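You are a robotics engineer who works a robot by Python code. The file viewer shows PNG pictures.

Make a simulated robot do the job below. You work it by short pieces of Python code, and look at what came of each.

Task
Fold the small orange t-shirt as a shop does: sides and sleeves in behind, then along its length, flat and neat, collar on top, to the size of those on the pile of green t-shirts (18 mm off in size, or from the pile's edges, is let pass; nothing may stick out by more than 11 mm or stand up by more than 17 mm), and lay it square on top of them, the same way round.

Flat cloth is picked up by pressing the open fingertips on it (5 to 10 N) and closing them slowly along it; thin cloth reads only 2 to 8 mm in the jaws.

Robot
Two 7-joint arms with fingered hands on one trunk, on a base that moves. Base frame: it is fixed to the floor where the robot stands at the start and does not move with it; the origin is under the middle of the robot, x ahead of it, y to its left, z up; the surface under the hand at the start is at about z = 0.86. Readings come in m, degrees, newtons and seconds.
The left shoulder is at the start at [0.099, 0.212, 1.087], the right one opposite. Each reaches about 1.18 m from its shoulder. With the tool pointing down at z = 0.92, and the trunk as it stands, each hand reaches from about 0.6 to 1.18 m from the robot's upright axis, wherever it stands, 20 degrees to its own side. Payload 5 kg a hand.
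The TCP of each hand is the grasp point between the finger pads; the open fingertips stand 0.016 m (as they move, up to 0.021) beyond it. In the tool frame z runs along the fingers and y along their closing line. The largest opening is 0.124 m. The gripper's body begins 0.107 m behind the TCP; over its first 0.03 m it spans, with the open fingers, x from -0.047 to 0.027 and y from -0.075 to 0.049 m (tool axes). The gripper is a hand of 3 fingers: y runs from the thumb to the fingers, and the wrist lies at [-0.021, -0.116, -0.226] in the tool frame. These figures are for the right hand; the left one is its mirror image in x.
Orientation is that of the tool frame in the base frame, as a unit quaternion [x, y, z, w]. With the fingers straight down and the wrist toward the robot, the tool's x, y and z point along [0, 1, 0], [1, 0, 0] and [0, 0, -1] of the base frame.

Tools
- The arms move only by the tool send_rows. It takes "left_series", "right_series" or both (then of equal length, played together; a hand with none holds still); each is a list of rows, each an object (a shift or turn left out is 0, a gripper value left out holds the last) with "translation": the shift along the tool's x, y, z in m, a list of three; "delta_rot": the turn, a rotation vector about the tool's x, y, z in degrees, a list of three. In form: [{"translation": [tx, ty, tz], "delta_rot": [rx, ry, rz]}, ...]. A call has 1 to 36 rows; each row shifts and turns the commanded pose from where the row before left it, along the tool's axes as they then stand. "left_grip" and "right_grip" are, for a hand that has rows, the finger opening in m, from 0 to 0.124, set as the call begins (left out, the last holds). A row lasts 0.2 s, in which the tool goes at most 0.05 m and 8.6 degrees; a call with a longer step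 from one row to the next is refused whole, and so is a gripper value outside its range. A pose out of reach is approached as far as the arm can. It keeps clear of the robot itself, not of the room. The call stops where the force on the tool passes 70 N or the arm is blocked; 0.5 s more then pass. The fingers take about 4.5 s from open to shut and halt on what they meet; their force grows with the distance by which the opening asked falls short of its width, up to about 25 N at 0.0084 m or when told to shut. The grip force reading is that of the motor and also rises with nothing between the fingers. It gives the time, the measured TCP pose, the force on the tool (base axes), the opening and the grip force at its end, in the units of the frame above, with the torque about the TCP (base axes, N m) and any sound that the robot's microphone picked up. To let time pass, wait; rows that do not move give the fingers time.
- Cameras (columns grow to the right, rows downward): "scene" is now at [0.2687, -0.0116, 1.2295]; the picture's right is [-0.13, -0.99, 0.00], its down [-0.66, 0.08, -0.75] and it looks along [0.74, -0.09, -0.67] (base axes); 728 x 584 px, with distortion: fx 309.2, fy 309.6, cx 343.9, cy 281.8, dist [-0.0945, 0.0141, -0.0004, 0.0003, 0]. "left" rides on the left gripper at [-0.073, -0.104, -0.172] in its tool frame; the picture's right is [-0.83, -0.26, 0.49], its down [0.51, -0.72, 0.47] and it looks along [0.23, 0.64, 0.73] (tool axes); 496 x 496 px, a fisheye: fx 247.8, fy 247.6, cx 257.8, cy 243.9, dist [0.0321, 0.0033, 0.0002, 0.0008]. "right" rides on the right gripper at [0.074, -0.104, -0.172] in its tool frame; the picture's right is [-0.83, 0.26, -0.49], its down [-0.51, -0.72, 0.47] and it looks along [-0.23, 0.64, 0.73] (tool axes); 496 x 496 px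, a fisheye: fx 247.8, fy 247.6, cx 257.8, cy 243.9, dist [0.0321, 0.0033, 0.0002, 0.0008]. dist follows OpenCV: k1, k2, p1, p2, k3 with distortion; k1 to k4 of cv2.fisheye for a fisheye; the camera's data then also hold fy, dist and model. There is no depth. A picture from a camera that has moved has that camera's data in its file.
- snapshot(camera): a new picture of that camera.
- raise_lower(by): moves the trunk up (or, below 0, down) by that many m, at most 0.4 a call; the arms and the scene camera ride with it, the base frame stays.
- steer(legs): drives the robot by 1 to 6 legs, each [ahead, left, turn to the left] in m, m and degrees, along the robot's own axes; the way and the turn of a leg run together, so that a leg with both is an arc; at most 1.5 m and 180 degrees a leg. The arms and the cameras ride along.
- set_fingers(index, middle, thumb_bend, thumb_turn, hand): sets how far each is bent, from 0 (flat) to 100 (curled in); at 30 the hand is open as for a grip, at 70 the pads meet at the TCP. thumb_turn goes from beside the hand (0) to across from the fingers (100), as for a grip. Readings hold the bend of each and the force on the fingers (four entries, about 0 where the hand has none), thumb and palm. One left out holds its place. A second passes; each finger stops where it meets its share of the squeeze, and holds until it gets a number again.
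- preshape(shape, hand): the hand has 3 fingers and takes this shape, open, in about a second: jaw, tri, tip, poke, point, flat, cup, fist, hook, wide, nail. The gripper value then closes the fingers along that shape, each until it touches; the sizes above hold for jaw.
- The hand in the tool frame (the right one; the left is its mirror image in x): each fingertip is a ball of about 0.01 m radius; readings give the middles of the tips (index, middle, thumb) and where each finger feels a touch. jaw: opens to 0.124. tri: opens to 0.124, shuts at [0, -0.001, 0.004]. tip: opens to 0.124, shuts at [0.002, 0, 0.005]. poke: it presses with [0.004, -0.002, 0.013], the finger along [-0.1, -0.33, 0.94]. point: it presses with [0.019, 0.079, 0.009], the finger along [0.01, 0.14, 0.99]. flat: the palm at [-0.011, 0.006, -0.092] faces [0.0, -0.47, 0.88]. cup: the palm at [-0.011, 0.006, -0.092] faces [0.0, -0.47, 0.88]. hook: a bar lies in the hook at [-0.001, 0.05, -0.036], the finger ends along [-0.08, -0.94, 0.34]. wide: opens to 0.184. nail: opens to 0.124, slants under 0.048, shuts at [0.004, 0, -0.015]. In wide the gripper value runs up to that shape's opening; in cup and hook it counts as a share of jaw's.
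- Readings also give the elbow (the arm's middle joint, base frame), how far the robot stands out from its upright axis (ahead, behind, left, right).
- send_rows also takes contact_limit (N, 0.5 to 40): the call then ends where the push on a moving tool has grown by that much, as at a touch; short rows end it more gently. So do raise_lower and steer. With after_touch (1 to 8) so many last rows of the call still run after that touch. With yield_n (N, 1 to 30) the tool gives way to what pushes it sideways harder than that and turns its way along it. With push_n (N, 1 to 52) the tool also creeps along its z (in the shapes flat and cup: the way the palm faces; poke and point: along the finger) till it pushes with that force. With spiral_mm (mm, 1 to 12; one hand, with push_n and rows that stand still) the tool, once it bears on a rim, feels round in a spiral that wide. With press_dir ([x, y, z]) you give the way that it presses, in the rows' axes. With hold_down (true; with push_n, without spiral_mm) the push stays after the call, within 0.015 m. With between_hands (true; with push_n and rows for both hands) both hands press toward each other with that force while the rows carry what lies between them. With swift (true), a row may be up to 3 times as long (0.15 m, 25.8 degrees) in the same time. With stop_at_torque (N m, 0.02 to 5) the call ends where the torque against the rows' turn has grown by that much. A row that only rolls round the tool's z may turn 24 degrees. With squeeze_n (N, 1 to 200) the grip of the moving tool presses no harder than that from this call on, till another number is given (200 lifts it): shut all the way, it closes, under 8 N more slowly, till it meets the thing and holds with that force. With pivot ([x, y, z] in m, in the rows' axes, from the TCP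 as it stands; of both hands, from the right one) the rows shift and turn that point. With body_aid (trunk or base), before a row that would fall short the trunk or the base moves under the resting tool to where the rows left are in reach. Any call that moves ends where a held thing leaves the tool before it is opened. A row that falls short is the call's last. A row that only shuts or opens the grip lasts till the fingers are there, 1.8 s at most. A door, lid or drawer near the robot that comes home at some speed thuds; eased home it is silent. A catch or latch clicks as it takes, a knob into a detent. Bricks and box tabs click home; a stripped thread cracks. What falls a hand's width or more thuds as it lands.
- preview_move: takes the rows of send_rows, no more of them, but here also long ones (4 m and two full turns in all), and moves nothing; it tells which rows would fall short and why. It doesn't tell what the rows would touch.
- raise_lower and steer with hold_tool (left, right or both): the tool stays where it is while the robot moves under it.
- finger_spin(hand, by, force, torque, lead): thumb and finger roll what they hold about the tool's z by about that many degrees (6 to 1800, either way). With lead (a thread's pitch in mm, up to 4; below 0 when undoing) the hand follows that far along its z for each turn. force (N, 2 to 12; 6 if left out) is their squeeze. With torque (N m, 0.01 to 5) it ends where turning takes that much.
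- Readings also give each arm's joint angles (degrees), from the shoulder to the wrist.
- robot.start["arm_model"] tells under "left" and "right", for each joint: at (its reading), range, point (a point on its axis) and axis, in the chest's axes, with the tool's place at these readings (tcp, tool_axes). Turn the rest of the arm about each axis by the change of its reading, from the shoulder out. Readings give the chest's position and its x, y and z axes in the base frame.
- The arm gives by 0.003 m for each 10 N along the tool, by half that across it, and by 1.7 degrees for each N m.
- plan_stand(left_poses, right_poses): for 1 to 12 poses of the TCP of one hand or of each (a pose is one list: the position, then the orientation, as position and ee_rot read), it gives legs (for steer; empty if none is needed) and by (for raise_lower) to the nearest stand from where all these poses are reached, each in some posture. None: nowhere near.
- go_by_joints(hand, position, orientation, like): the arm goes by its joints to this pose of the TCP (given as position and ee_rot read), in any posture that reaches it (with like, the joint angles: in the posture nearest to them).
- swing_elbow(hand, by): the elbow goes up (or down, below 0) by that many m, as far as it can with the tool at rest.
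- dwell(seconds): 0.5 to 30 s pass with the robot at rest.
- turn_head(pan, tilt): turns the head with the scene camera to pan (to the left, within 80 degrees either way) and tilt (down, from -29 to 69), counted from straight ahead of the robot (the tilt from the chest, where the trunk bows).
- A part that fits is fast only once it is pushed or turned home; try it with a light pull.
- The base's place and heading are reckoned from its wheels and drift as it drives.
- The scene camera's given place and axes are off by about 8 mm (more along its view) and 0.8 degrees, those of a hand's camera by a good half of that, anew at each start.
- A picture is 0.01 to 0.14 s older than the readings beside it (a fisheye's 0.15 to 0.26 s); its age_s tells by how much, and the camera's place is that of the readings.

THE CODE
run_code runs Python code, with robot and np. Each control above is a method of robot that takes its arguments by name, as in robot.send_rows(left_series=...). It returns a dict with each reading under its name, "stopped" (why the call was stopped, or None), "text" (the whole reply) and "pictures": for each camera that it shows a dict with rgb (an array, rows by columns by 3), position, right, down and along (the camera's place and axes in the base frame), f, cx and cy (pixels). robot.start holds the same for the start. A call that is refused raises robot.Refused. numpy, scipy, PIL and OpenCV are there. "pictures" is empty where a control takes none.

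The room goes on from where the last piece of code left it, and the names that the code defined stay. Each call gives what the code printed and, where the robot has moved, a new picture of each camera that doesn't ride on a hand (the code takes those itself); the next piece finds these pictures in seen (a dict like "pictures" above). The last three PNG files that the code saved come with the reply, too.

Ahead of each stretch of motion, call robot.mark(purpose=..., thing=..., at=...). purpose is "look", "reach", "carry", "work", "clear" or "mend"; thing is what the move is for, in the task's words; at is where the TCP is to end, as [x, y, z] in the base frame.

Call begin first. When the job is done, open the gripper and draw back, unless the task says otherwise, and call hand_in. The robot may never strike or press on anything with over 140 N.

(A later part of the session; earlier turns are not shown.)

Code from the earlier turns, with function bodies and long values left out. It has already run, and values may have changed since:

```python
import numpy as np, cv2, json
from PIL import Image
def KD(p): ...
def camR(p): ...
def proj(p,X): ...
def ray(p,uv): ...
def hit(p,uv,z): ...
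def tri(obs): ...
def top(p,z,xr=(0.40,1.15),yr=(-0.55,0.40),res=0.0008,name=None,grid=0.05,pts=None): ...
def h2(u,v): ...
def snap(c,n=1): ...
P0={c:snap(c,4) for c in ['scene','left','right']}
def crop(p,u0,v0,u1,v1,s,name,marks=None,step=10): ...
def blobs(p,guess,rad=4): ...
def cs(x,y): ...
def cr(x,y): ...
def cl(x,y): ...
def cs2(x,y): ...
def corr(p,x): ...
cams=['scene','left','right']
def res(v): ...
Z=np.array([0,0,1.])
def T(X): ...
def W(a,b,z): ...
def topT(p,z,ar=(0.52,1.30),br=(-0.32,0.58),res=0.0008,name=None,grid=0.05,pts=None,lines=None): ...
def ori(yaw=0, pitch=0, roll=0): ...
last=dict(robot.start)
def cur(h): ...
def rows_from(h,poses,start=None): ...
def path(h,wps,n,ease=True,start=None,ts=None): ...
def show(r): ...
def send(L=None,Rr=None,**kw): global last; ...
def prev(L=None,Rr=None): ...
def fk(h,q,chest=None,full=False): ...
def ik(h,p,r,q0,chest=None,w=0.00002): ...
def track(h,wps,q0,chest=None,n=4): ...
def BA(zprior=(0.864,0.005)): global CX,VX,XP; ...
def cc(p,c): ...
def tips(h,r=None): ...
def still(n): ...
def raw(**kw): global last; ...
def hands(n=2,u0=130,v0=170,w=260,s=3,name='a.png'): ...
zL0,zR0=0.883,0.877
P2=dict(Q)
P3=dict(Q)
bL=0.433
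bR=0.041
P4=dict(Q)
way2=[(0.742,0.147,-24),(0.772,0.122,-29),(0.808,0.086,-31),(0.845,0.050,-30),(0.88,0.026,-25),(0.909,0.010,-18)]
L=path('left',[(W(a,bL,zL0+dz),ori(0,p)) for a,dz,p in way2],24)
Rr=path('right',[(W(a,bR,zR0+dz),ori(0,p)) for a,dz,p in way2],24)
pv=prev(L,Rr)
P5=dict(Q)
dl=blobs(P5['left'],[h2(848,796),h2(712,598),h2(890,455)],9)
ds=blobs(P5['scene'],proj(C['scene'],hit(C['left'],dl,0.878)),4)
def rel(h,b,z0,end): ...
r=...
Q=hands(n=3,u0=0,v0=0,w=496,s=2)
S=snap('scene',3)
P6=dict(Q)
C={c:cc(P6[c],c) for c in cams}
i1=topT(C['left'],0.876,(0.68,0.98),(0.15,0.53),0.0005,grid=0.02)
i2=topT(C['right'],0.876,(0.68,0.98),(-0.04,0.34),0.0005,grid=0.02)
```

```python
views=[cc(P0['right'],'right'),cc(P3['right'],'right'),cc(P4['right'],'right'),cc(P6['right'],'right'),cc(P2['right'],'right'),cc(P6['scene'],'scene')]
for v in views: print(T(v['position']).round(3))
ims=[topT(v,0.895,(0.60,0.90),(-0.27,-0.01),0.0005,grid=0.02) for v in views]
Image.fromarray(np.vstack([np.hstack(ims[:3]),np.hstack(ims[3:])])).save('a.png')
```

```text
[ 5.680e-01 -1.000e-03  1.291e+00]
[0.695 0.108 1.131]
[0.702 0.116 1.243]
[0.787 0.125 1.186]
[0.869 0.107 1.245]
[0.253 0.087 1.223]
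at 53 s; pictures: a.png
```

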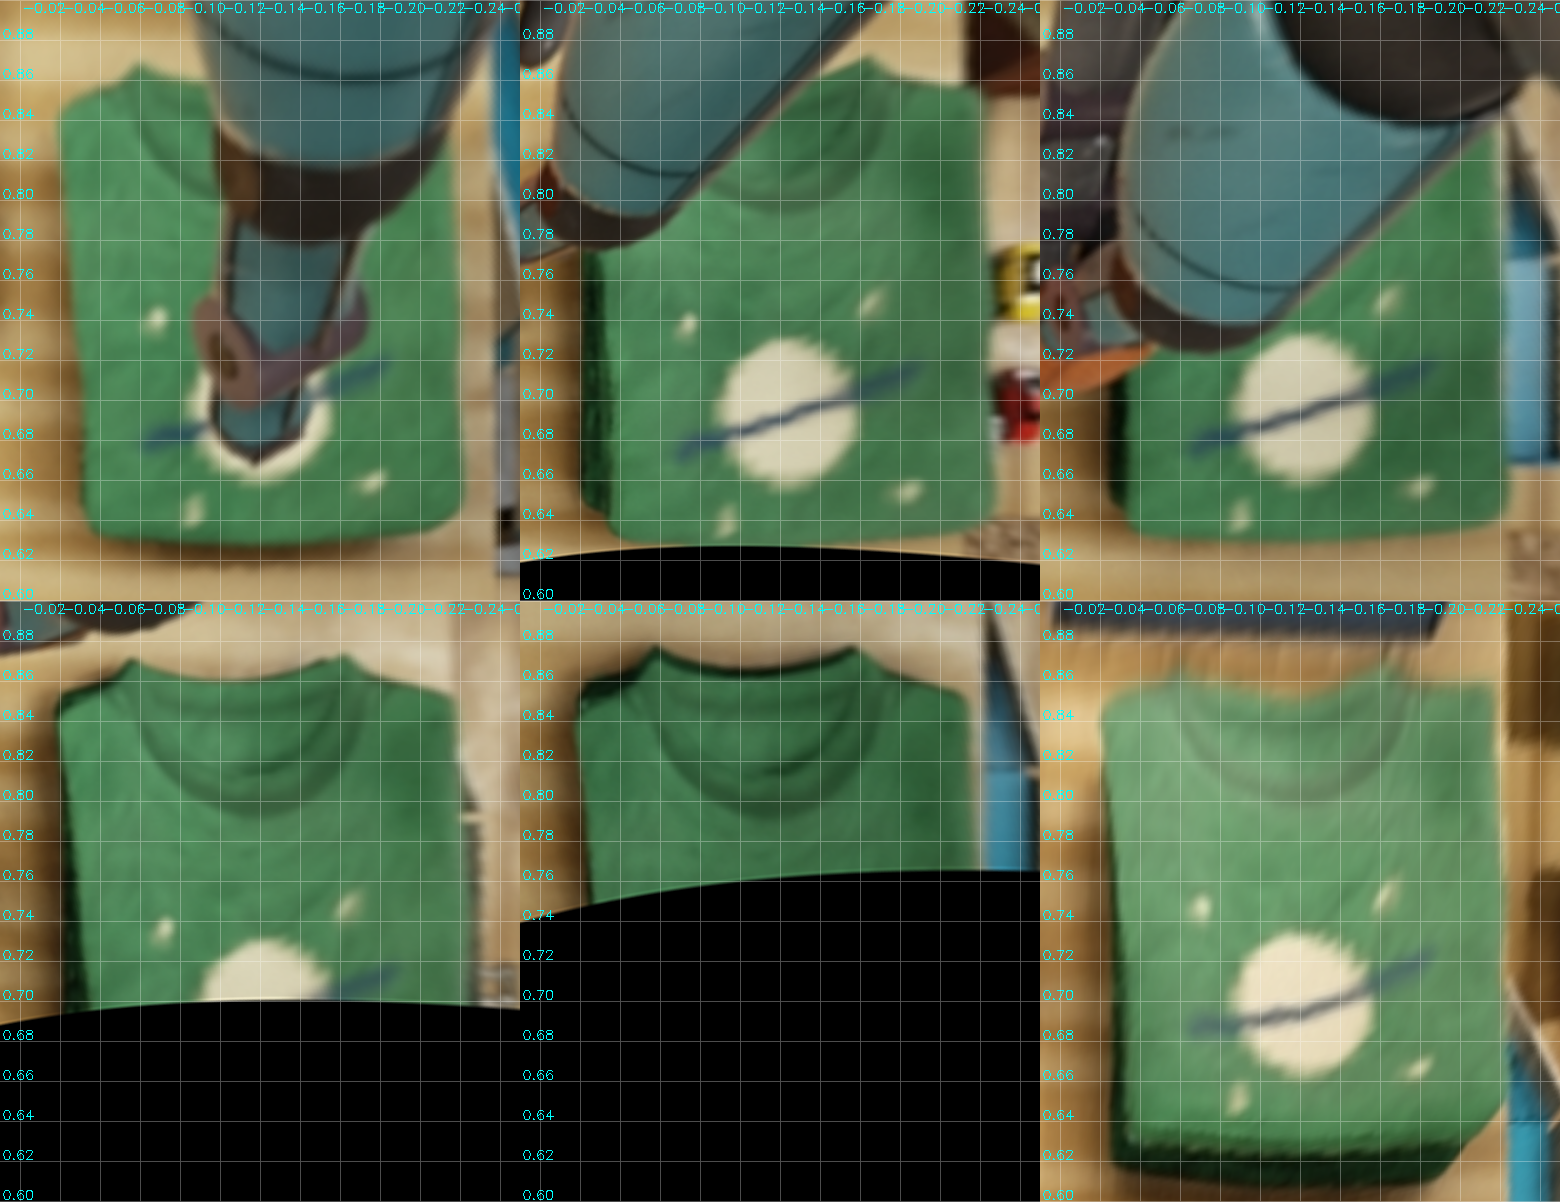

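```python
qL=np.array(last['left_joint angles']); qR=np.array(last['right_joint angles'])
print(last['chest position'],last['chest axes'],last['robot x, y, heading'])
qF,e=ik('right',W(0.895,0.21,0.98),ori(85,0,4),np.array([120,30,-62,62,98,-84,-32.])); print(qF.round(1),e)
p0,_=cur('right'); p1=W(0.895,0.21,0.98)
for u in np.linspace(0,1,11):
    p,r_,pts=fk('right',qR+(qF-qR)*u,full=True); print(round(u,1),T(p).round(3),'wrist',T(pts[5]).round(2),'dev',np.linalg.norm(p-(p0+(p1-p0)*u)).round(2))
ch0=(np.array(last['chest position']),np.array(last['chest axes']).T)
for dz,pit in [(0,15),(0,30),(0.12,30)]:
    ch=(ch0[0]+Z*dz,ch0[1]); print('dz',dz,'pitch',pit)
    L2=[(W(0.746,0.241,0.885),ori(84,0,-4)),(W(0.746,0.20,1.15),ori(70,0,-6)),(W(0.89,-0.06,1.16),ori(-3,0,-6)),(W(0.76,-0.067,1.0),ori(-3,pit,-6)),(W(0.645,-0.073,0.93),ori(-3,pit,-6))]
    R2=[(W(0.891,0.241,0.885),ori(96,0,4)),(W(0.886,0.16,1.15),ori(82,0,6)),(W(0.895,-0.205,1.16),ori(9,0,6)),(W(0.767,-0.212,1.0),ori(9,pit,6)),(W(0.652,-0.218,0.93),ori(9,pit,6))]
    track('left',L2,qL,ch); track('right',R2,qF,ch)
def campos(h,p,r): return p+r.apply([0.074 if h=='right' else -0.073,-0.104,-0.172])
print(T(campos('left',*L2[0])),T(campos('right',*R2[0])))
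```

```text
[0.0832, -0.0, 1.096] [[0.8064, 0.0, -0.5914], [0.0, 1.0, 0.0], [0.5914, 0.0, 0.8064]] [-0.0034, -0.0008, -0.0]
[119.5  33.5 -61.1  69.   96.4 -80.6 -27.9] 1.681118267240977e-06
0.0 [0.891 0.049 1.007] wrist [0.78 0.03 1.23] dev 0.0
0.1 [0.842 0.168 1.025] wrist [0.79 0.04 1.24] dev 0.12
0.2 [0.803 0.259 1.103] wrist [0.81 0.04 1.24] dev 0.22
0.3 [0.806 0.304 1.214] wrist [0.82 0.05 1.24] dev 0.31
0.4 [0.864 0.3   1.312] wrist [0.84 0.06 1.24] dev 0.37
0.5 [0.96  0.263 1.352] wrist [0.85 0.06 1.24] dev 0.39
0.6 [1.055 0.219 1.317] wrist [0.87 0.07 1.23] dev 0.37
0.7 [1.107 0.19  1.219] wrist [0.88 0.08 1.23] dev 0.32
0.8 [1.091 0.187 1.101] wrist [0.89 0.08 1.22] dev 0.23
0.9 [1.011 0.2   1.011] wrist [0.91 0.09 1.21] dev 0.12
1.0 [0.895 0.21  0.98 ] wrist [0.92 0.09 1.2 ] dev 0.0
dz 0 pitch 15
left [0.75 0.24 0.88] [ 142.   11. -107.   92.   79. -102.  140.] 0.0 elbow [0.42 0.46 1.21]
left [0.75 0.2  1.15] [ 160.   10.  -99.   86.   88. -105.  118.] 0.0 elbow [0.36 0.43 1.35]
left [ 0.89 -0.06  1.16] [149. -12. -84.  53.  86. -73.  45.] 0.0 elbow [0.45 0.27 1.27]
left [ 0.76 -0.07  1.  ] [143.   3. -93. 101.  54. -67.  86.] 0.0 elbow [0.44 0.4  1.22]
left [ 0.64 -0.07  0.93] [140.   5. -97. 119.  46. -76. 101.] 0.0 elbow [0.44 0.41 1.19]
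right [0.89 0.24 0.88] [114.  29. -62.  63.  98. -80. -42.] 0.0 elbow [ 0.65 -0.19  1.01]
right [0.89 0.16 1.15] [132.  34. -59.  64. 101. -92. -23.] 0.0 elbow [ 0.64 -0.23  1.14]
right [ 0.89 -0.2   1.16] [132.  70. -59.  92.  77. -92.  33.] 0.0 elbow [ 0.51 -0.5   1.12]
right [ 0.77 -0.21  1.  ] [120.  98. -69. 129.  64. -60.  53.] 0.0 elbow [ 0.32 -0.61  1.1 ]
right [ 0.65 -0.22  0.93] [118. 111. -78. 144.  56. -53.  61.] 0.0061 elbow [ 0.22 -0.64  1.11]
dz 0 pitch 30
left [0.75 0.24 0.88] [ 142.   11. -107.   92.   79. -102.  140.] 0.0 elbow [0.42 0.46 1.21]
left [0.75 0.2  1.15] [ 160.   10.  -99.   86.   88. -105.  118.] 0.0 elbow [0.36 0.43 1.35]
left [ 0.89 -0.06  1.16] [149. -12. -84.  53.  86. -73.  45.] 0.0 elbow [0.45 0.27 1.27]
left [ 0.76 -0.07  1.  ] [139.   5. -95. 109.  32. -71.  96.] 0.0 elbow [0.44 0.42 1.19]
left [ 0.64 -0.07  0.93] [135.   5. -99. 124.  25. -84. 106.] 0.0 elbow [0.45 0.42 1.15]
right [0.89 0.24 0.88] [114.  29. -62.  63.  98. -80. -42.] 0.0 elbow [ 0.65 -0.19  1.01]
right [0.89 0.16 1.15] [132.  34. -59.  64. 101. -92. -23.] 0.0 elbow [ 0.64 -0.23  1.14]
right [ 0.89 -0.2   1.16] [132.  70. -59.  92.  77. -92.  33.] 0.0 elbow [ 0.51 -0.5   1.12]
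right [ 0.77 -0.21  1.  ] [120. 104. -77. 135.  42. -47.  66.] 0.0 elbow [ 0.28 -0.63  1.1 ]
right [ 0.65 -0.22  0.93] [106. 117. -79. 144.  28. -33.  80.] 0.0357 elbow [ 0.18 -0.63  1.16]
dz 0.12 pitch 30
left [0.75 0.24 0.88] [ 129.   11. -105.   90.   67. -102.  142.] 0.0 elbow [0.43 0.47 1.22]
left [0.75 0.2  1.15] [ 153.   11. -102.   93.   83. -100.  126.] 0.0 elbow [0.39 0.45 1.41]
left [ 0.89 -0.06  1.16] [143.  -8. -91.  63.  82. -66.  53.] 0.0 elbow [0.47 0.3  1.34]
left [ 0.76 -0.07  1.  ] [ 131.    4. -103.  109.   20.  -70.  102.] 0.0 elbow [0.46 0.41 1.23]
left [ 0.64 -0.07  0.93] [ 125.    3. -108.  122.   11.  -84.  109.] 0.0 elbow [0.46 0.41 1.18]
right [0.89 0.24 0.88] [107.  29. -63.  62.  96. -73. -47.] 0.0 elbow [ 0.63 -0.19  1.07]
right [0.89 0.16 1.15] [122.  38. -59.  72.  99. -84. -24.] 0.0 elbow [ 0.64 -0.26  1.19]
right [ 0.89 -0.2   1.16] [118.  76. -58.  99.  75. -80.  36.] 0.0 elbow [ 0.48 -0.53  1.2 ]
right [ 0.77 -0.21  1.  ] [109. 103. -86. 135.  15. -41.  87.] 0.0 elbow [ 0.29 -0.62  1.23]
right [ 0.65 -0.22  0.93] [ 113.  111. -107.  144.  -10.  -40.  101.] 0.0121 elbow [ 0.22 -0.64  1.23]
[0.7956199  0.13121188 1.06167324] [0.840388  0.1311076 1.061743 ]
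at 53 s; pictures: none, as the robot has not moved
```

```python
pT=W(0.895,0.22,0.985); rT=ori(92,0,4)
qF,e=ik('right',pT,rT,qF); print(qF.round(1),e)
robot.mark(purpose='reach',thing='orange t-shirt, cross fold line at the far edge',at=pT.tolist())
try:
    r=robot.go_by_joints(hand='right',position=pT.tolist(),orientation=rT.as_quat().tolist(),like=[float(v) for v in qF]); last=r; show(r); print(r['text'])
except robot.Refused as ex: print('refused',ex)
```

```text
[120.4  30.6 -60.5  64.2  98.9 -84.1 -35.7] 1.8129077930725842e-06
t 59.9 stopped None
left T [0.8698 0.4255 0.998 ] z [-0.  0. -1.] y [ 0.99  0.14 -0.  ] F [-0.1 -0.  -0.2] gap 0.0506 gf 0.1 ff [0.0, 0.0, 0.1, 0.0, 0.0, 0.1]
right T [0.8949 0.2201 0.9847] z [-0.07  0.   -1.  ] y [-0.04  1.    0.  ] F [-0.1 -0.  -0.3] gap 0.0502 gf 0.1 ff [0.1, 0.0, 0.0, 0.0, 0.0, 0.0]
time: 59.9
left_position: [0.9661, 0.0653, 0.998]
left_ee_rot: [0.79, 0.614, 0.001, -0.002]
left_contact_force: [-0.1, 0.0, -0.2]
left_wrist_torque: [-0.03, -0.03, 0.0]
left_finger_gap: 0.0506
left_grip_force: 0.1
left_shape: jaw
left_bend: [54.0, 54.0, 53.0, 100.0]
left_finger forces: [0.0, 0.0, 0.1, 0.0, 0.0, 0.1]
left_fingertips: [[-0.0084, 0.0353, 0.0054], [0.0148, 0.0346, 0.0052], [0.0001, -0.0364, 0.0015]]
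left_joint angles: [127.2, 27.0, -74.1, 73.9, 66.8, -74.5, 32.1]
left_elbow: [0.541, 0.398, 1.1052]
right_position: [0.9117, -0.1343, 0.9847]
right_ee_rot: [0.174, 0.984, 0.008, -0.034]
right_contact_force: [-0.1, 0.0, -0.3]
right_wrist_torque: [0.02, -0.02, 0.0]
right_finger_gap: 0.0502
right_grip_force: 0.1
right_shape: jaw
right_bend: [53.0, 54.0, 54.0, 100.0]
right_finger forces: [0.1, 0.0, 0.0, 0.0, 0.0, 0.0]
right_fingertips: [[0.0079, 0.0357, 0.0052], [-0.0159, 0.0348, 0.0054], [-0.0002, -0.0364, 0.0041]]
right_joint angles: [118.7, 29.8, -57.5, 64.1, 96.7, -85.4, -35.9]
right_elbow: [0.5281, -0.4242, 1.0499]
trunk travel left (down, up): [-0.275, 0.288]
robot x, y, heading: [-0.0033, -0.0008, -0.0]
stands out: [1.05, 0.3, 0.49, 0.52]
chest position: [0.0826, -0.0001, 1.0986]
chest axes: [[0.8077, 0.0, -0.5896], [0.0, 1.0, 0.0001], [0.5896, 0.0, 0.8077]]
head pan, tilt: [-7.3, 41.8]
at 60 s; pictures: scene
```

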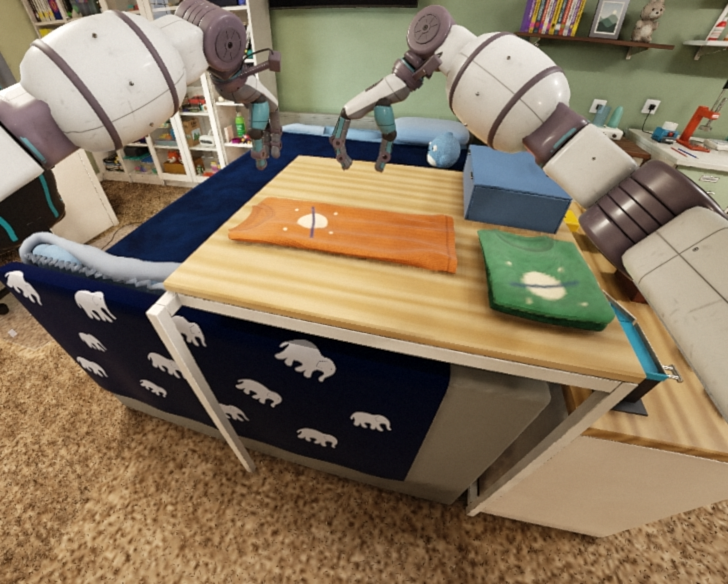

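```python
P7={c:snap(c,3) for c in cams}; C={c:cc(P7[c],c) for c in cams}
i1=topT(C['left'],0.876,(0.68,0.98),(0.15,0.53),0.0005,grid=0.02); i2=topT(C['right'],0.876,(0.68,0.98),(0.15,0.53),0.0005,grid=0.02)
Image.fromarray(np.hstack([i1,i2])).save('b.png')
crop(P7['scene'],220,100,470,285,5,'a.png',proj(C['scene'],np.r_[tips('left'),tips('right')]))
for yw,rl,ins in [(6,4,0.02),(8,6,0.02),(10,8,0.02)]:
    print('---',yw,rl,ins)
    Lp=path('left',[(W(0.76,0.30,0.98),ori(55,0,-rl)),(W(0.726+ins,0.241,0.93),ori(90-yw,0,-rl)),(W(0.726+ins,0.241,0.888),ori(90-yw,0,-rl))],18)
    Rp=path('right',[(W(0.911-ins,0.241,0.93),ori(90+yw,0,rl)),(W(0.911-ins,0.241,0.885),ori(90+yw,0,rl))],18)
    r=robot.preview_move(left_series=rows_from('left',Lp),right_series=rows_from('right',Rp)); print(r['text'])
```

```text
--- 6 4 0.02
every row is in reach
left fingertips at the last pose, as now bent (base frame): [[0.807, -0.033, 0.884], [0.786, -0.022, 0.882], [0.765, -0.091, 0.885]]
right fingertips at the last pose, as now bent (base frame): [[0.918, -0.078, 0.881], [0.941, -0.085, 0.879], [0.906, -0.148, 0.881]]
--- 8 6 0.02
every row is in reach
left fingertips at the last pose, as now bent (base frame): [[0.808, -0.034, 0.884], [0.787, -0.022, 0.881], [0.764, -0.091, 0.885]]
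right fingertips at the last pose, as now bent (base frame): [[0.917, -0.078, 0.881], [0.94, -0.084, 0.878], [0.907, -0.149, 0.881]]
--- 10 8 0.02
every row is in reach
left fingertips at the last pose, as now bent (base frame): [[0.809, -0.035, 0.884], [0.789, -0.022, 0.881], [0.763, -0.09, 0.885]]
right fingertips at the last pose, as now bent (base frame): [[0.915, -0.078, 0.881], [0.939, -0.083, 0.878], [0.908, -0.149, 0.882]]
at 60 s; pictures: scene, b.png, a.png
```

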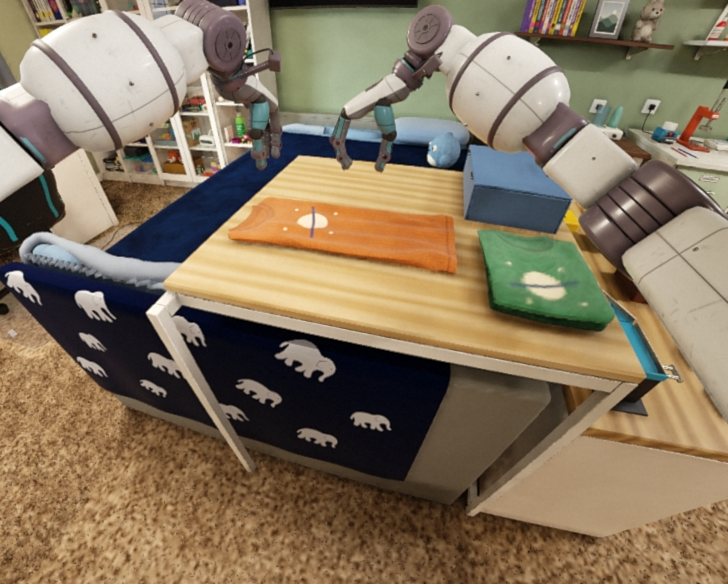

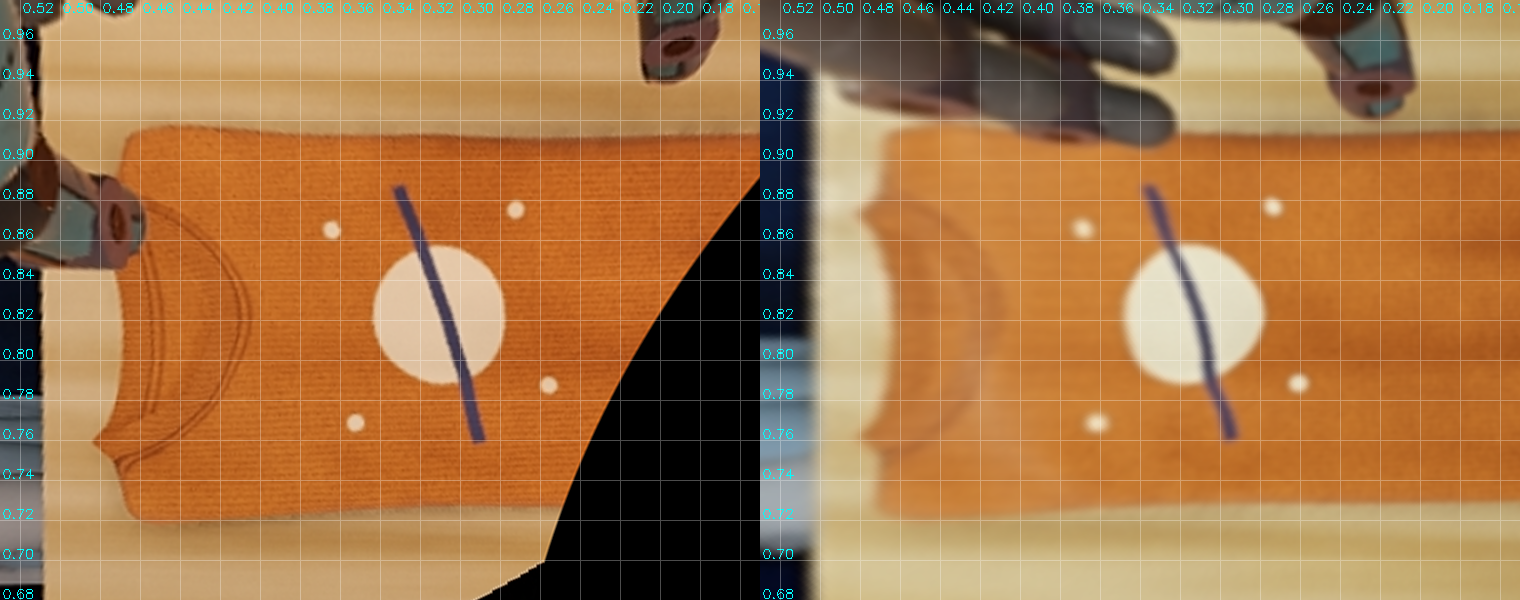

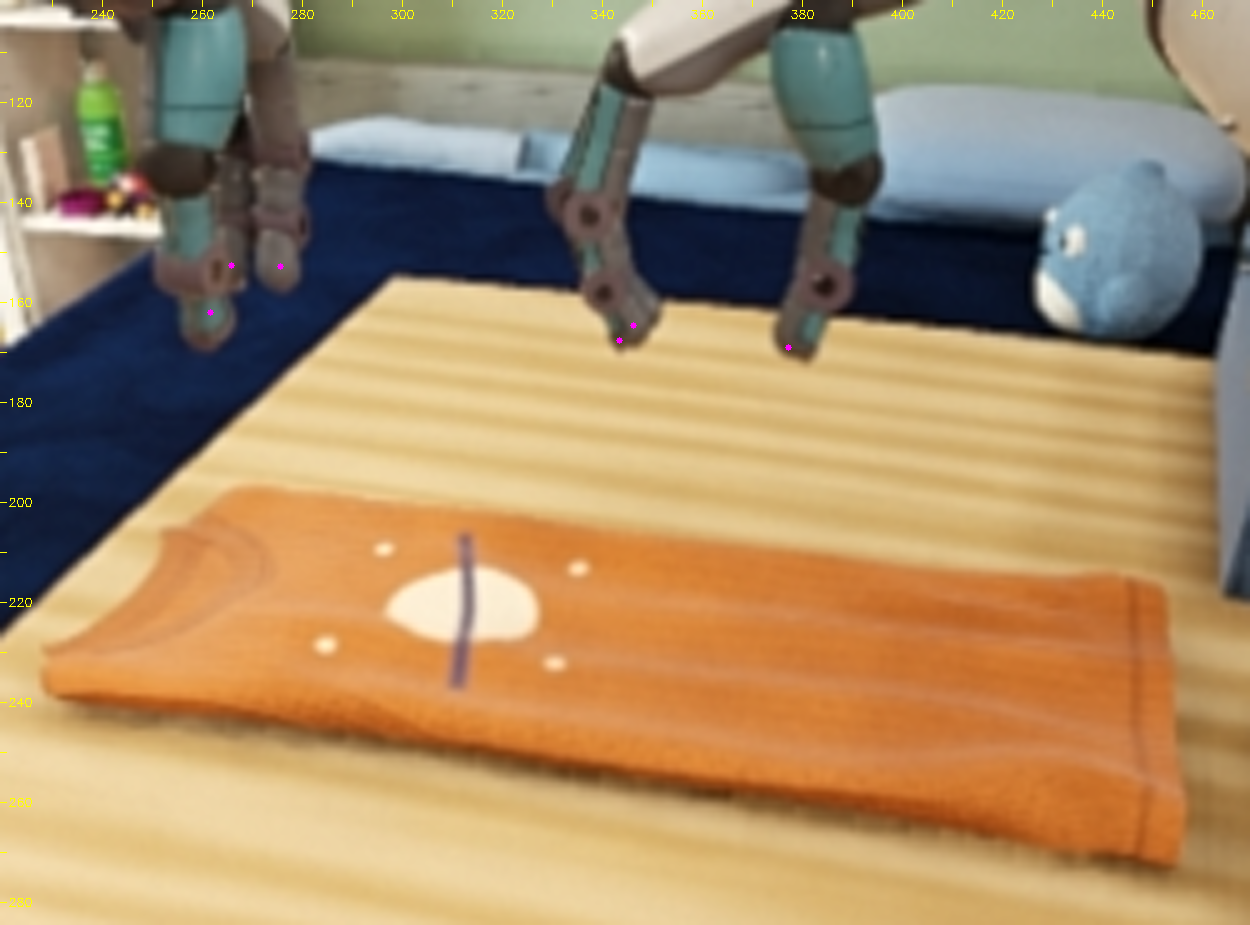

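```python
yw,rl=6,4
gL=W(0.746,0.240,0); gR=W(0.891,0.244,0); oL=ori(90-yw,0,-rl); oR=ori(90+yw,0,rl)
Lp=path('left',[(W(0.77,0.35,0.985),ori(40,0,-2)),(W(0.742,0.265,0.95),ori(75,0,-rl)),(gL+Z*0.915,oL)],18)
Rp=path('right',[(W(0.893,0.24,0.945),ori(95,0,rl)),(gR+Z*0.911,oR)],18)
print([round(float(np.linalg.norm(campos('left',*l)-campos('right',*r_))),3) for l,r_ in zip(Lp,Rp)])
robot.mark(purpose='reach',thing='orange t-shirt, cross fold line',at=(gL+Z*0.885).tolist())
pv=prev(Lp,Rp)
if 'short' not in pv['text']:
    r=send(Lp,Rp); print(r['left_joint angles'],r['right_joint angles'])
    Q=hands(n=3,u0=0,v0=0,w=496,s=2)
    P8=dict(Q); P8['scene']=snap('scene',3); C={c:cc(P8[c],c) for c in cams}
    i1=topT(C['left'],0.876,(0.68,0.98),(0.10,0.53),0.0005,grid=0.02,pts=T(tips('left'))); i2=topT(C['right'],0.876,(0.68,0.98),(0.10,0.53),0.0005,grid=0.02,pts=T(tips('right')))
    Image.fromarray(np.hstack([i1,i2])).save('b.png')
    crop(P8['scene'],220,100,470,285,5,'c.png',proj(C['scene'],np.r_[tips('left'),tips('right')]))
```

```text
[0.226, 0.217, 0.208, 0.198, 0.187, 0.177, 0.166, 0.154, 0.14, 0.127, 0.114, 0.102, 0.09, 0.08, 0.07, 0.06, 0.051, 0.045]
every row is in reach
left fingertips at the last pose, as now bent (base frame): [[0.806, -0.034, 0.911], [0.785, -0.022, 0.909], [0.765, -0.092, 0.912]]
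right fingertips at the last pose, as now bent (base frame): [[0.919, -0.075, 0.907], [0.942, -0.082, 0.905], [0.907, -0.145, 0.907]]
t 63.9 stopped None
left T [0.7462 0.2393 0.9147] z [ 0.07 -0.01 -1.  ] y [ 0.11  0.99 -0.  ] F [-0.1  0.1 -0.3] gap 0.0506 gf 0.0 ff [0.0, 0.0, 0.0, 0.0, 0.0, 0.1]
right T [0.8908 0.2445 0.911 ] z [-0.07 -0.01 -1.  ] y [-0.1   0.99 -0.  ] F [ 0.   0.  -0.3] gap 0.0502 gf 0.1 ff [0.1, 0.0, 0.0, 0.0, 0.0, 0.0]
[141.4, 11.5, -103.0, 91.3, 77.8, -105.6, 138.6] [114.2, 27.7, -58.4, 62.8, 95.7, -82.6, -41.0]
at 64 s; pictures: scene, a.png, b.png, c.png
```

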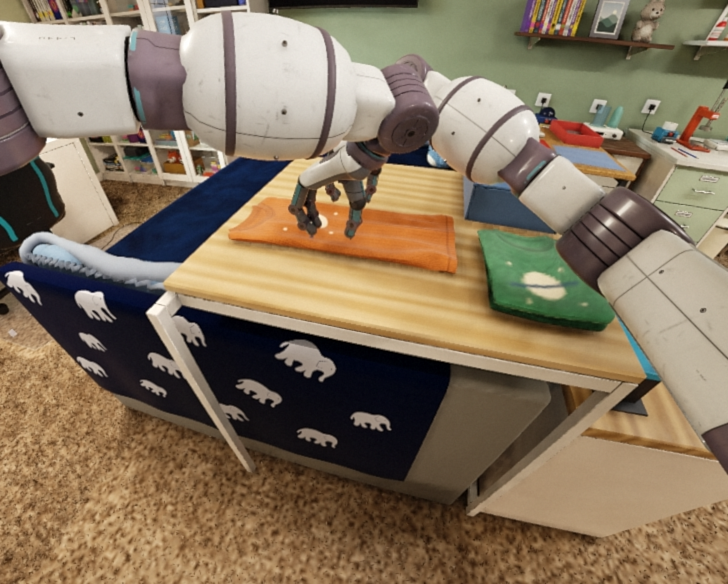

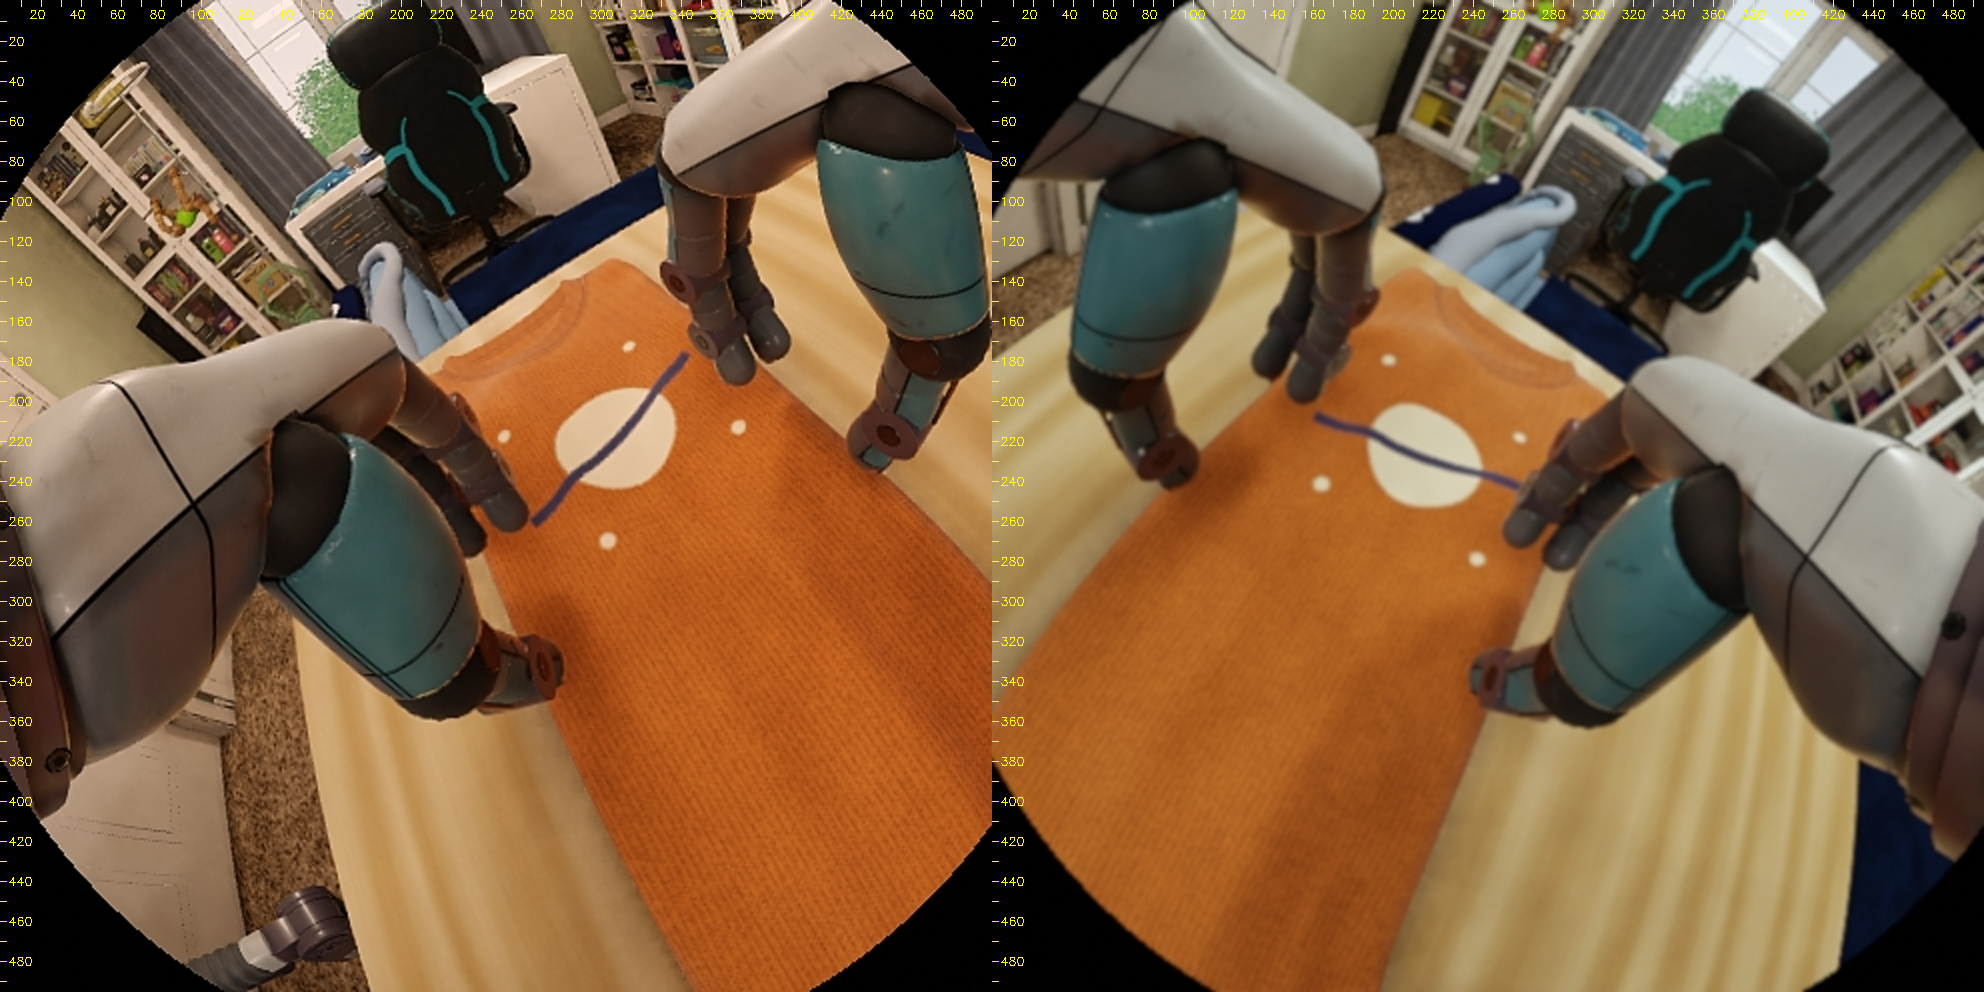

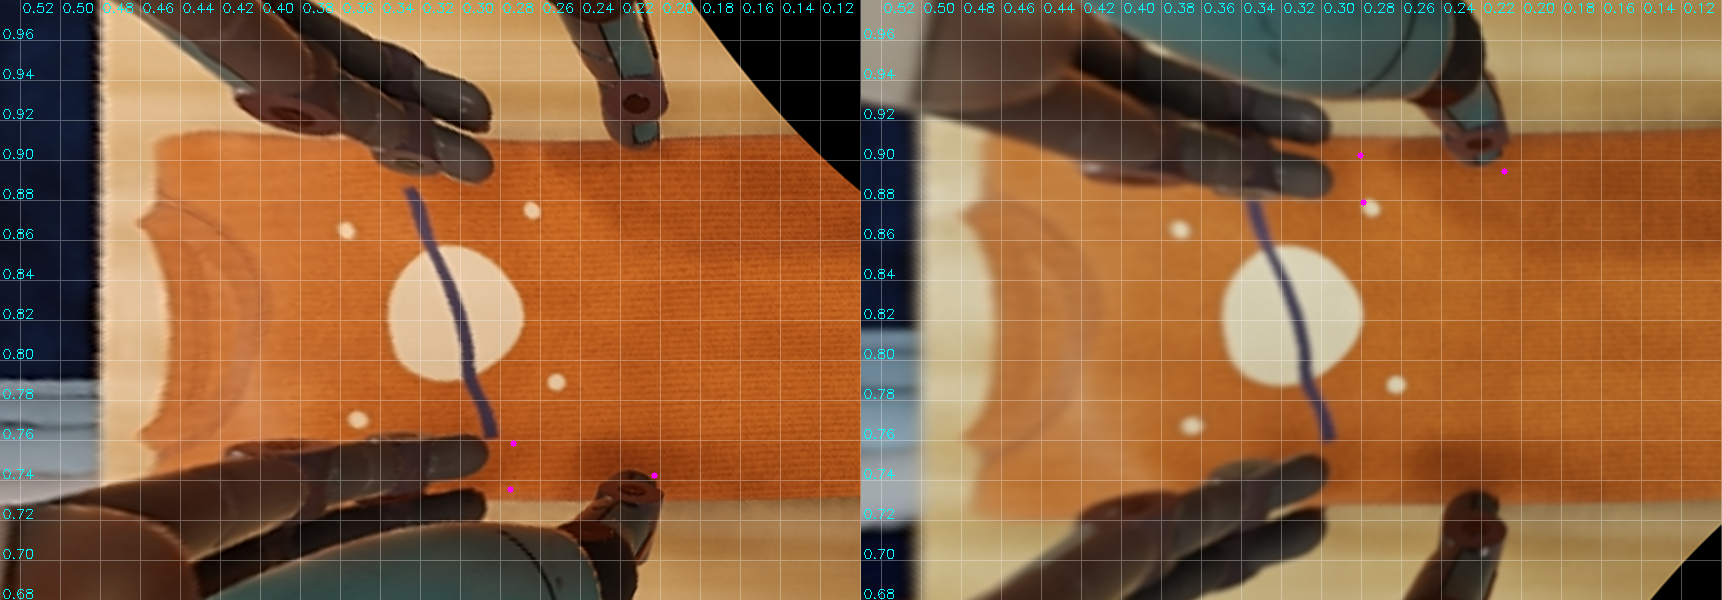

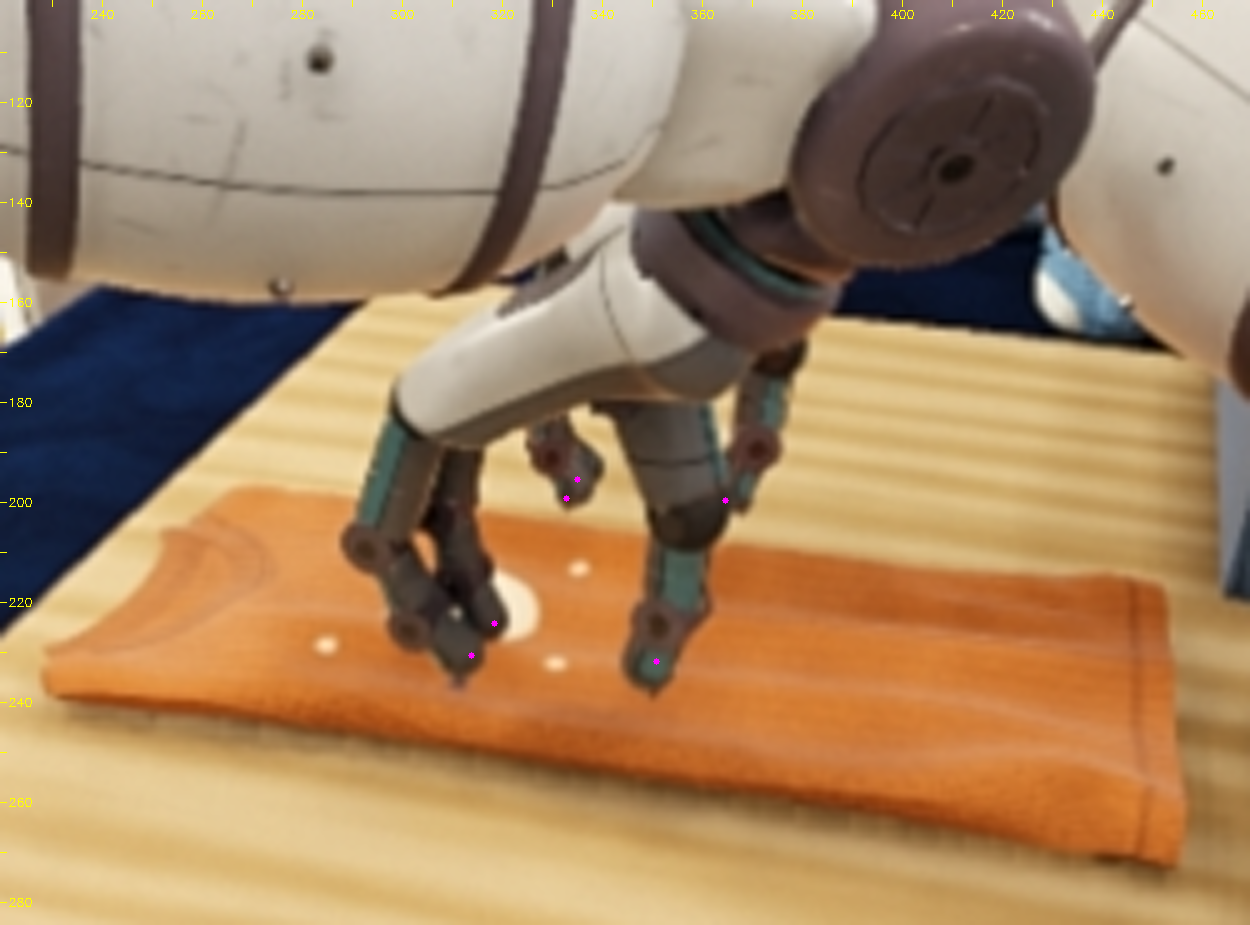

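```python
rl=5
gL=W(0.749,0.2395,0); gR=W(0.890,0.2435,0); oL=ori(90-yw,0,-rl); oR=ori(90+yw,0,rl)
robot.mark(purpose='reach',thing='orange t-shirt, cross fold line',at=(gL+Z*0.883).tolist())
r=send(path('left',[(gL+Z*0.889,oL)],4),path('right',[(gR+Z*0.885,oR)],4))
r=raw(left_series=still(6),right_series=still(6),push_n=8)
print(r['left_wrist_torque'],r['right_wrist_torque'],r['left_fingertips'],r['right_fingertips'])
Q=hands(n=2,u0=0,v0=0,w=496,s=2)
```

```text
t 65.1 stopped None
left T [0.7487 0.2402 0.89  ] z [ 0.08 -0.01 -1.  ] y [ 0.11  0.99 -0.  ] F [-0.3 -0.1  0. ] gap 0.0506 gf 0.1 ff [0.1, 0.1, 0.0, 0.0, 0.1, 0.0]
right T [0.8904 0.2426 0.8852] z [-0.09 -0.01 -1.  ] y [-0.1   0.99 -0.  ] F [0.2 0.1 0.1] gap 0.0502 gf 0.0 ff [0.0, 0.0, 0.0, 0.0, 0.0, 0.0]
t 67.0 stopped None
left T [0.7493 0.24   0.881 ] z [ 0.08 -0.   -1.  ] y [0.1  0.99 0.  ] F [-0.3  0.8  7.3] gap 0.0509 gf 0.1 ff [0.0, 0.0, 0.0, 0.0, 0.0, 0.0]
right T [0.8886 0.2426 0.878 ] z [-0.08 -0.01 -1.  ] y [-0.1   0.99  0.  ] F [0.2 1.1 6.6] gap 0.0496 gf 0.0 ff [0.0, 0.1, 0.0, 0.1, 0.0, 0.0]
[0.12, 0.0, -0.02] [0.17, -0.11, 0.01] [[-0.0084, 0.0353, 0.0054], [0.0148, 0.0346, 0.0052], [0.0001, -0.0364, 0.0015]] [[0.0083, 0.0343, 0.0053], [-0.0167, 0.0338, 0.0043], [-0.0002, -0.0364, 0.0041]]
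at 67 s; pictures: scene, a.png
```

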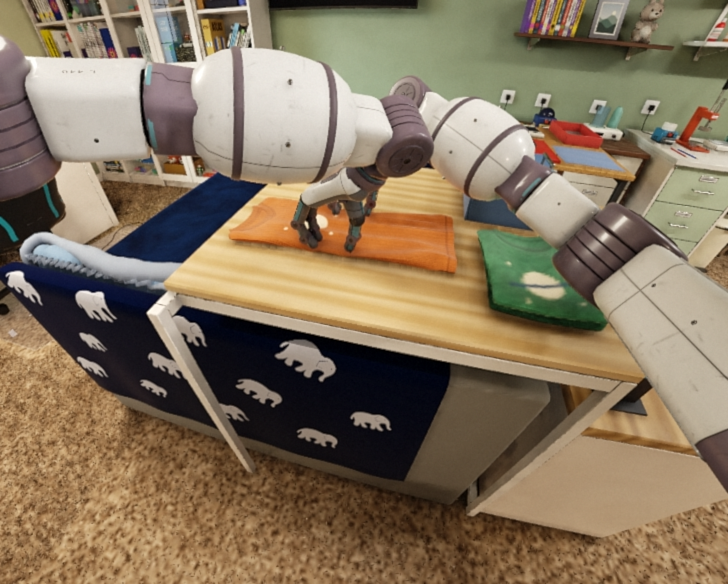

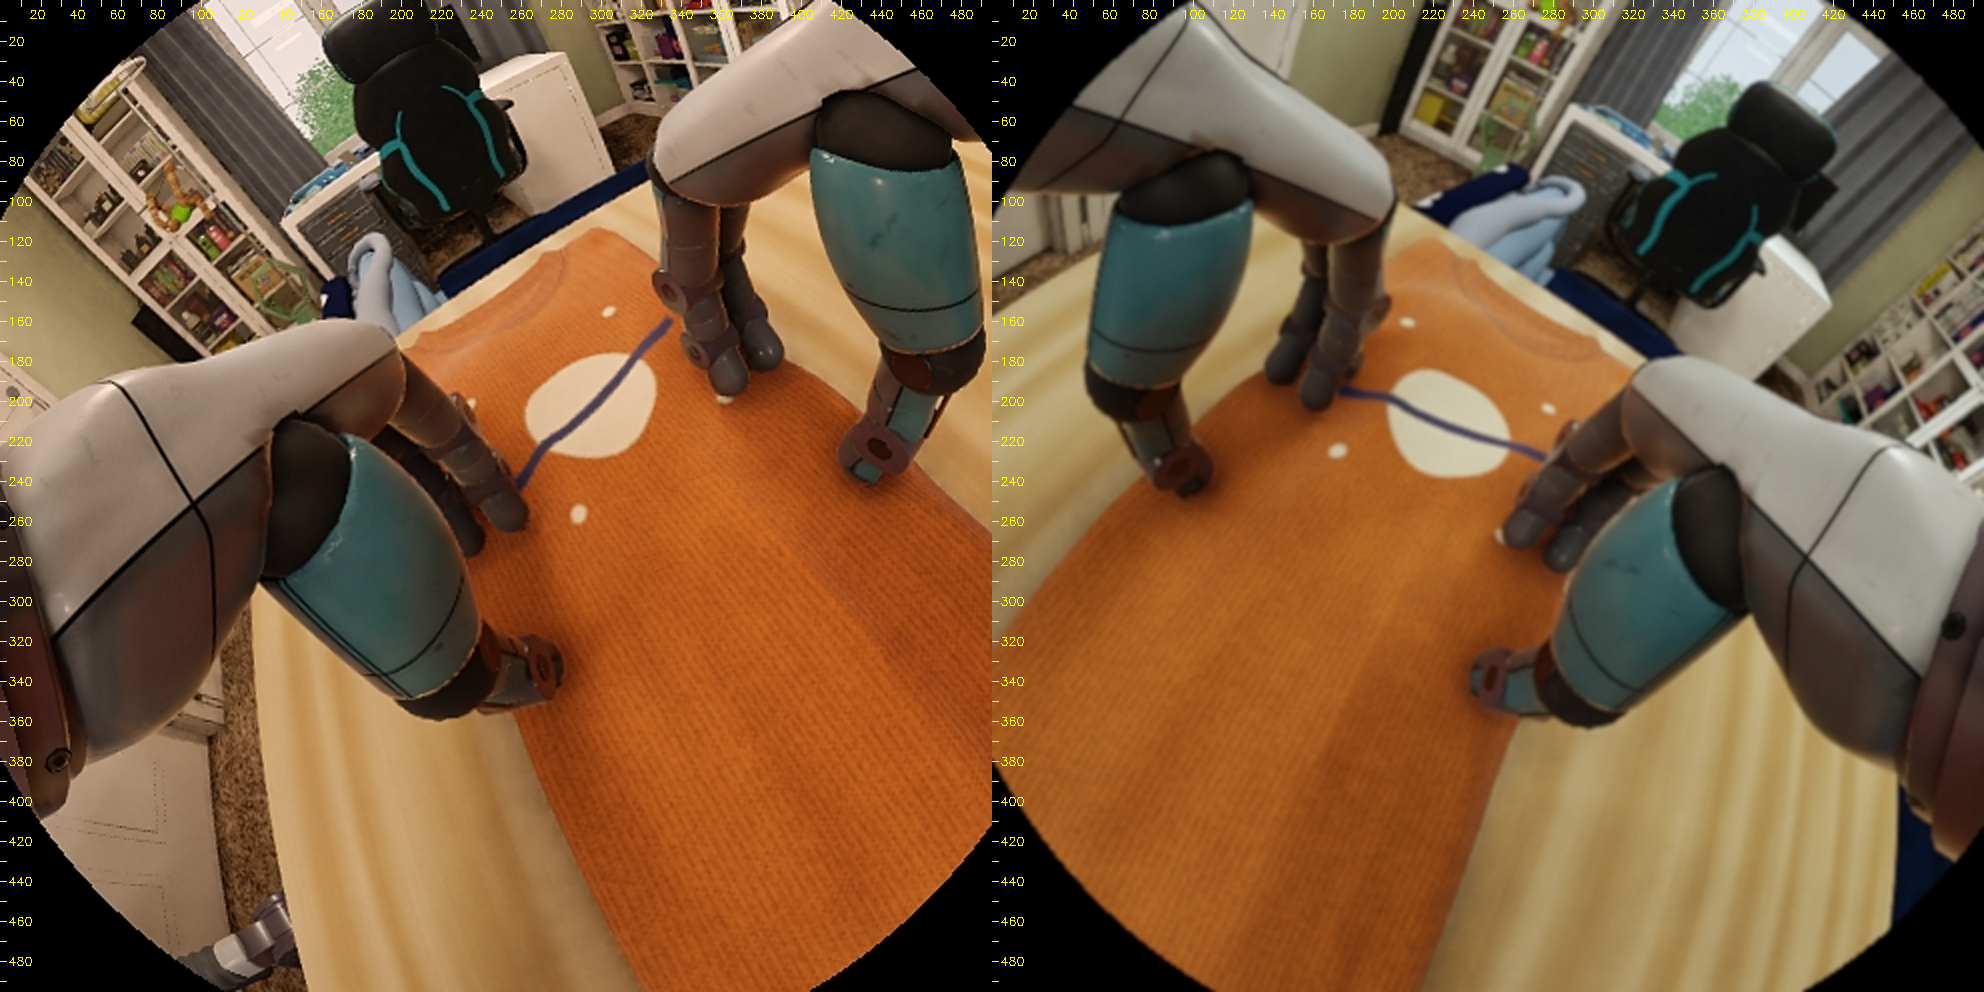

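```python
robot.mark(purpose='work',thing='orange t-shirt, pinch the cross fold line',at=(gL+Z*0.881).tolist())
r=raw(left_series=still(12),right_series=still(12),push_n=8,left_grip=0.0,right_grip=0.0)
print(r['left_fingertips'],r['right_fingertips'])
Q=hands(n=2,u0=0,v0=0,w=496,s=2)
S=snap('scene',3); crop(S,220,170,470,285,6,'b.png')
```

```text
t 71.9 stopped None
left T [0.7496 0.2393 0.8809] z [ 0.08 -0.01 -1.  ] y [ 0.1   0.99 -0.  ] F [ 0.4 -0.1  8. ] gap 0.0 gf 24.3 ff [0.1, 0.1, 0.1, 0.0, 0.0, 0.0]
right T [0.8874 0.2422 0.8778] z [-0.08 -0.01 -1.  ] y [-0.1   0.99 -0.  ] F [-2.7  0.2  8.3] gap 0.0 gf 25.0 ff [0.0, 0.0, 0.0, 0.0, 0.0, 0.0]
[[-0.0031, 0.0066, 0.0048], [0.0159, 0.0061, 0.004], [0.0018, -0.0156, 0.004]] [[0.0091, 0.0019, 0.0045], [-0.0165, 0.0047, 0.004], [-0.002, -0.0177, 0.004]]
at 72 s; pictures: scene, a.png, b.png
```

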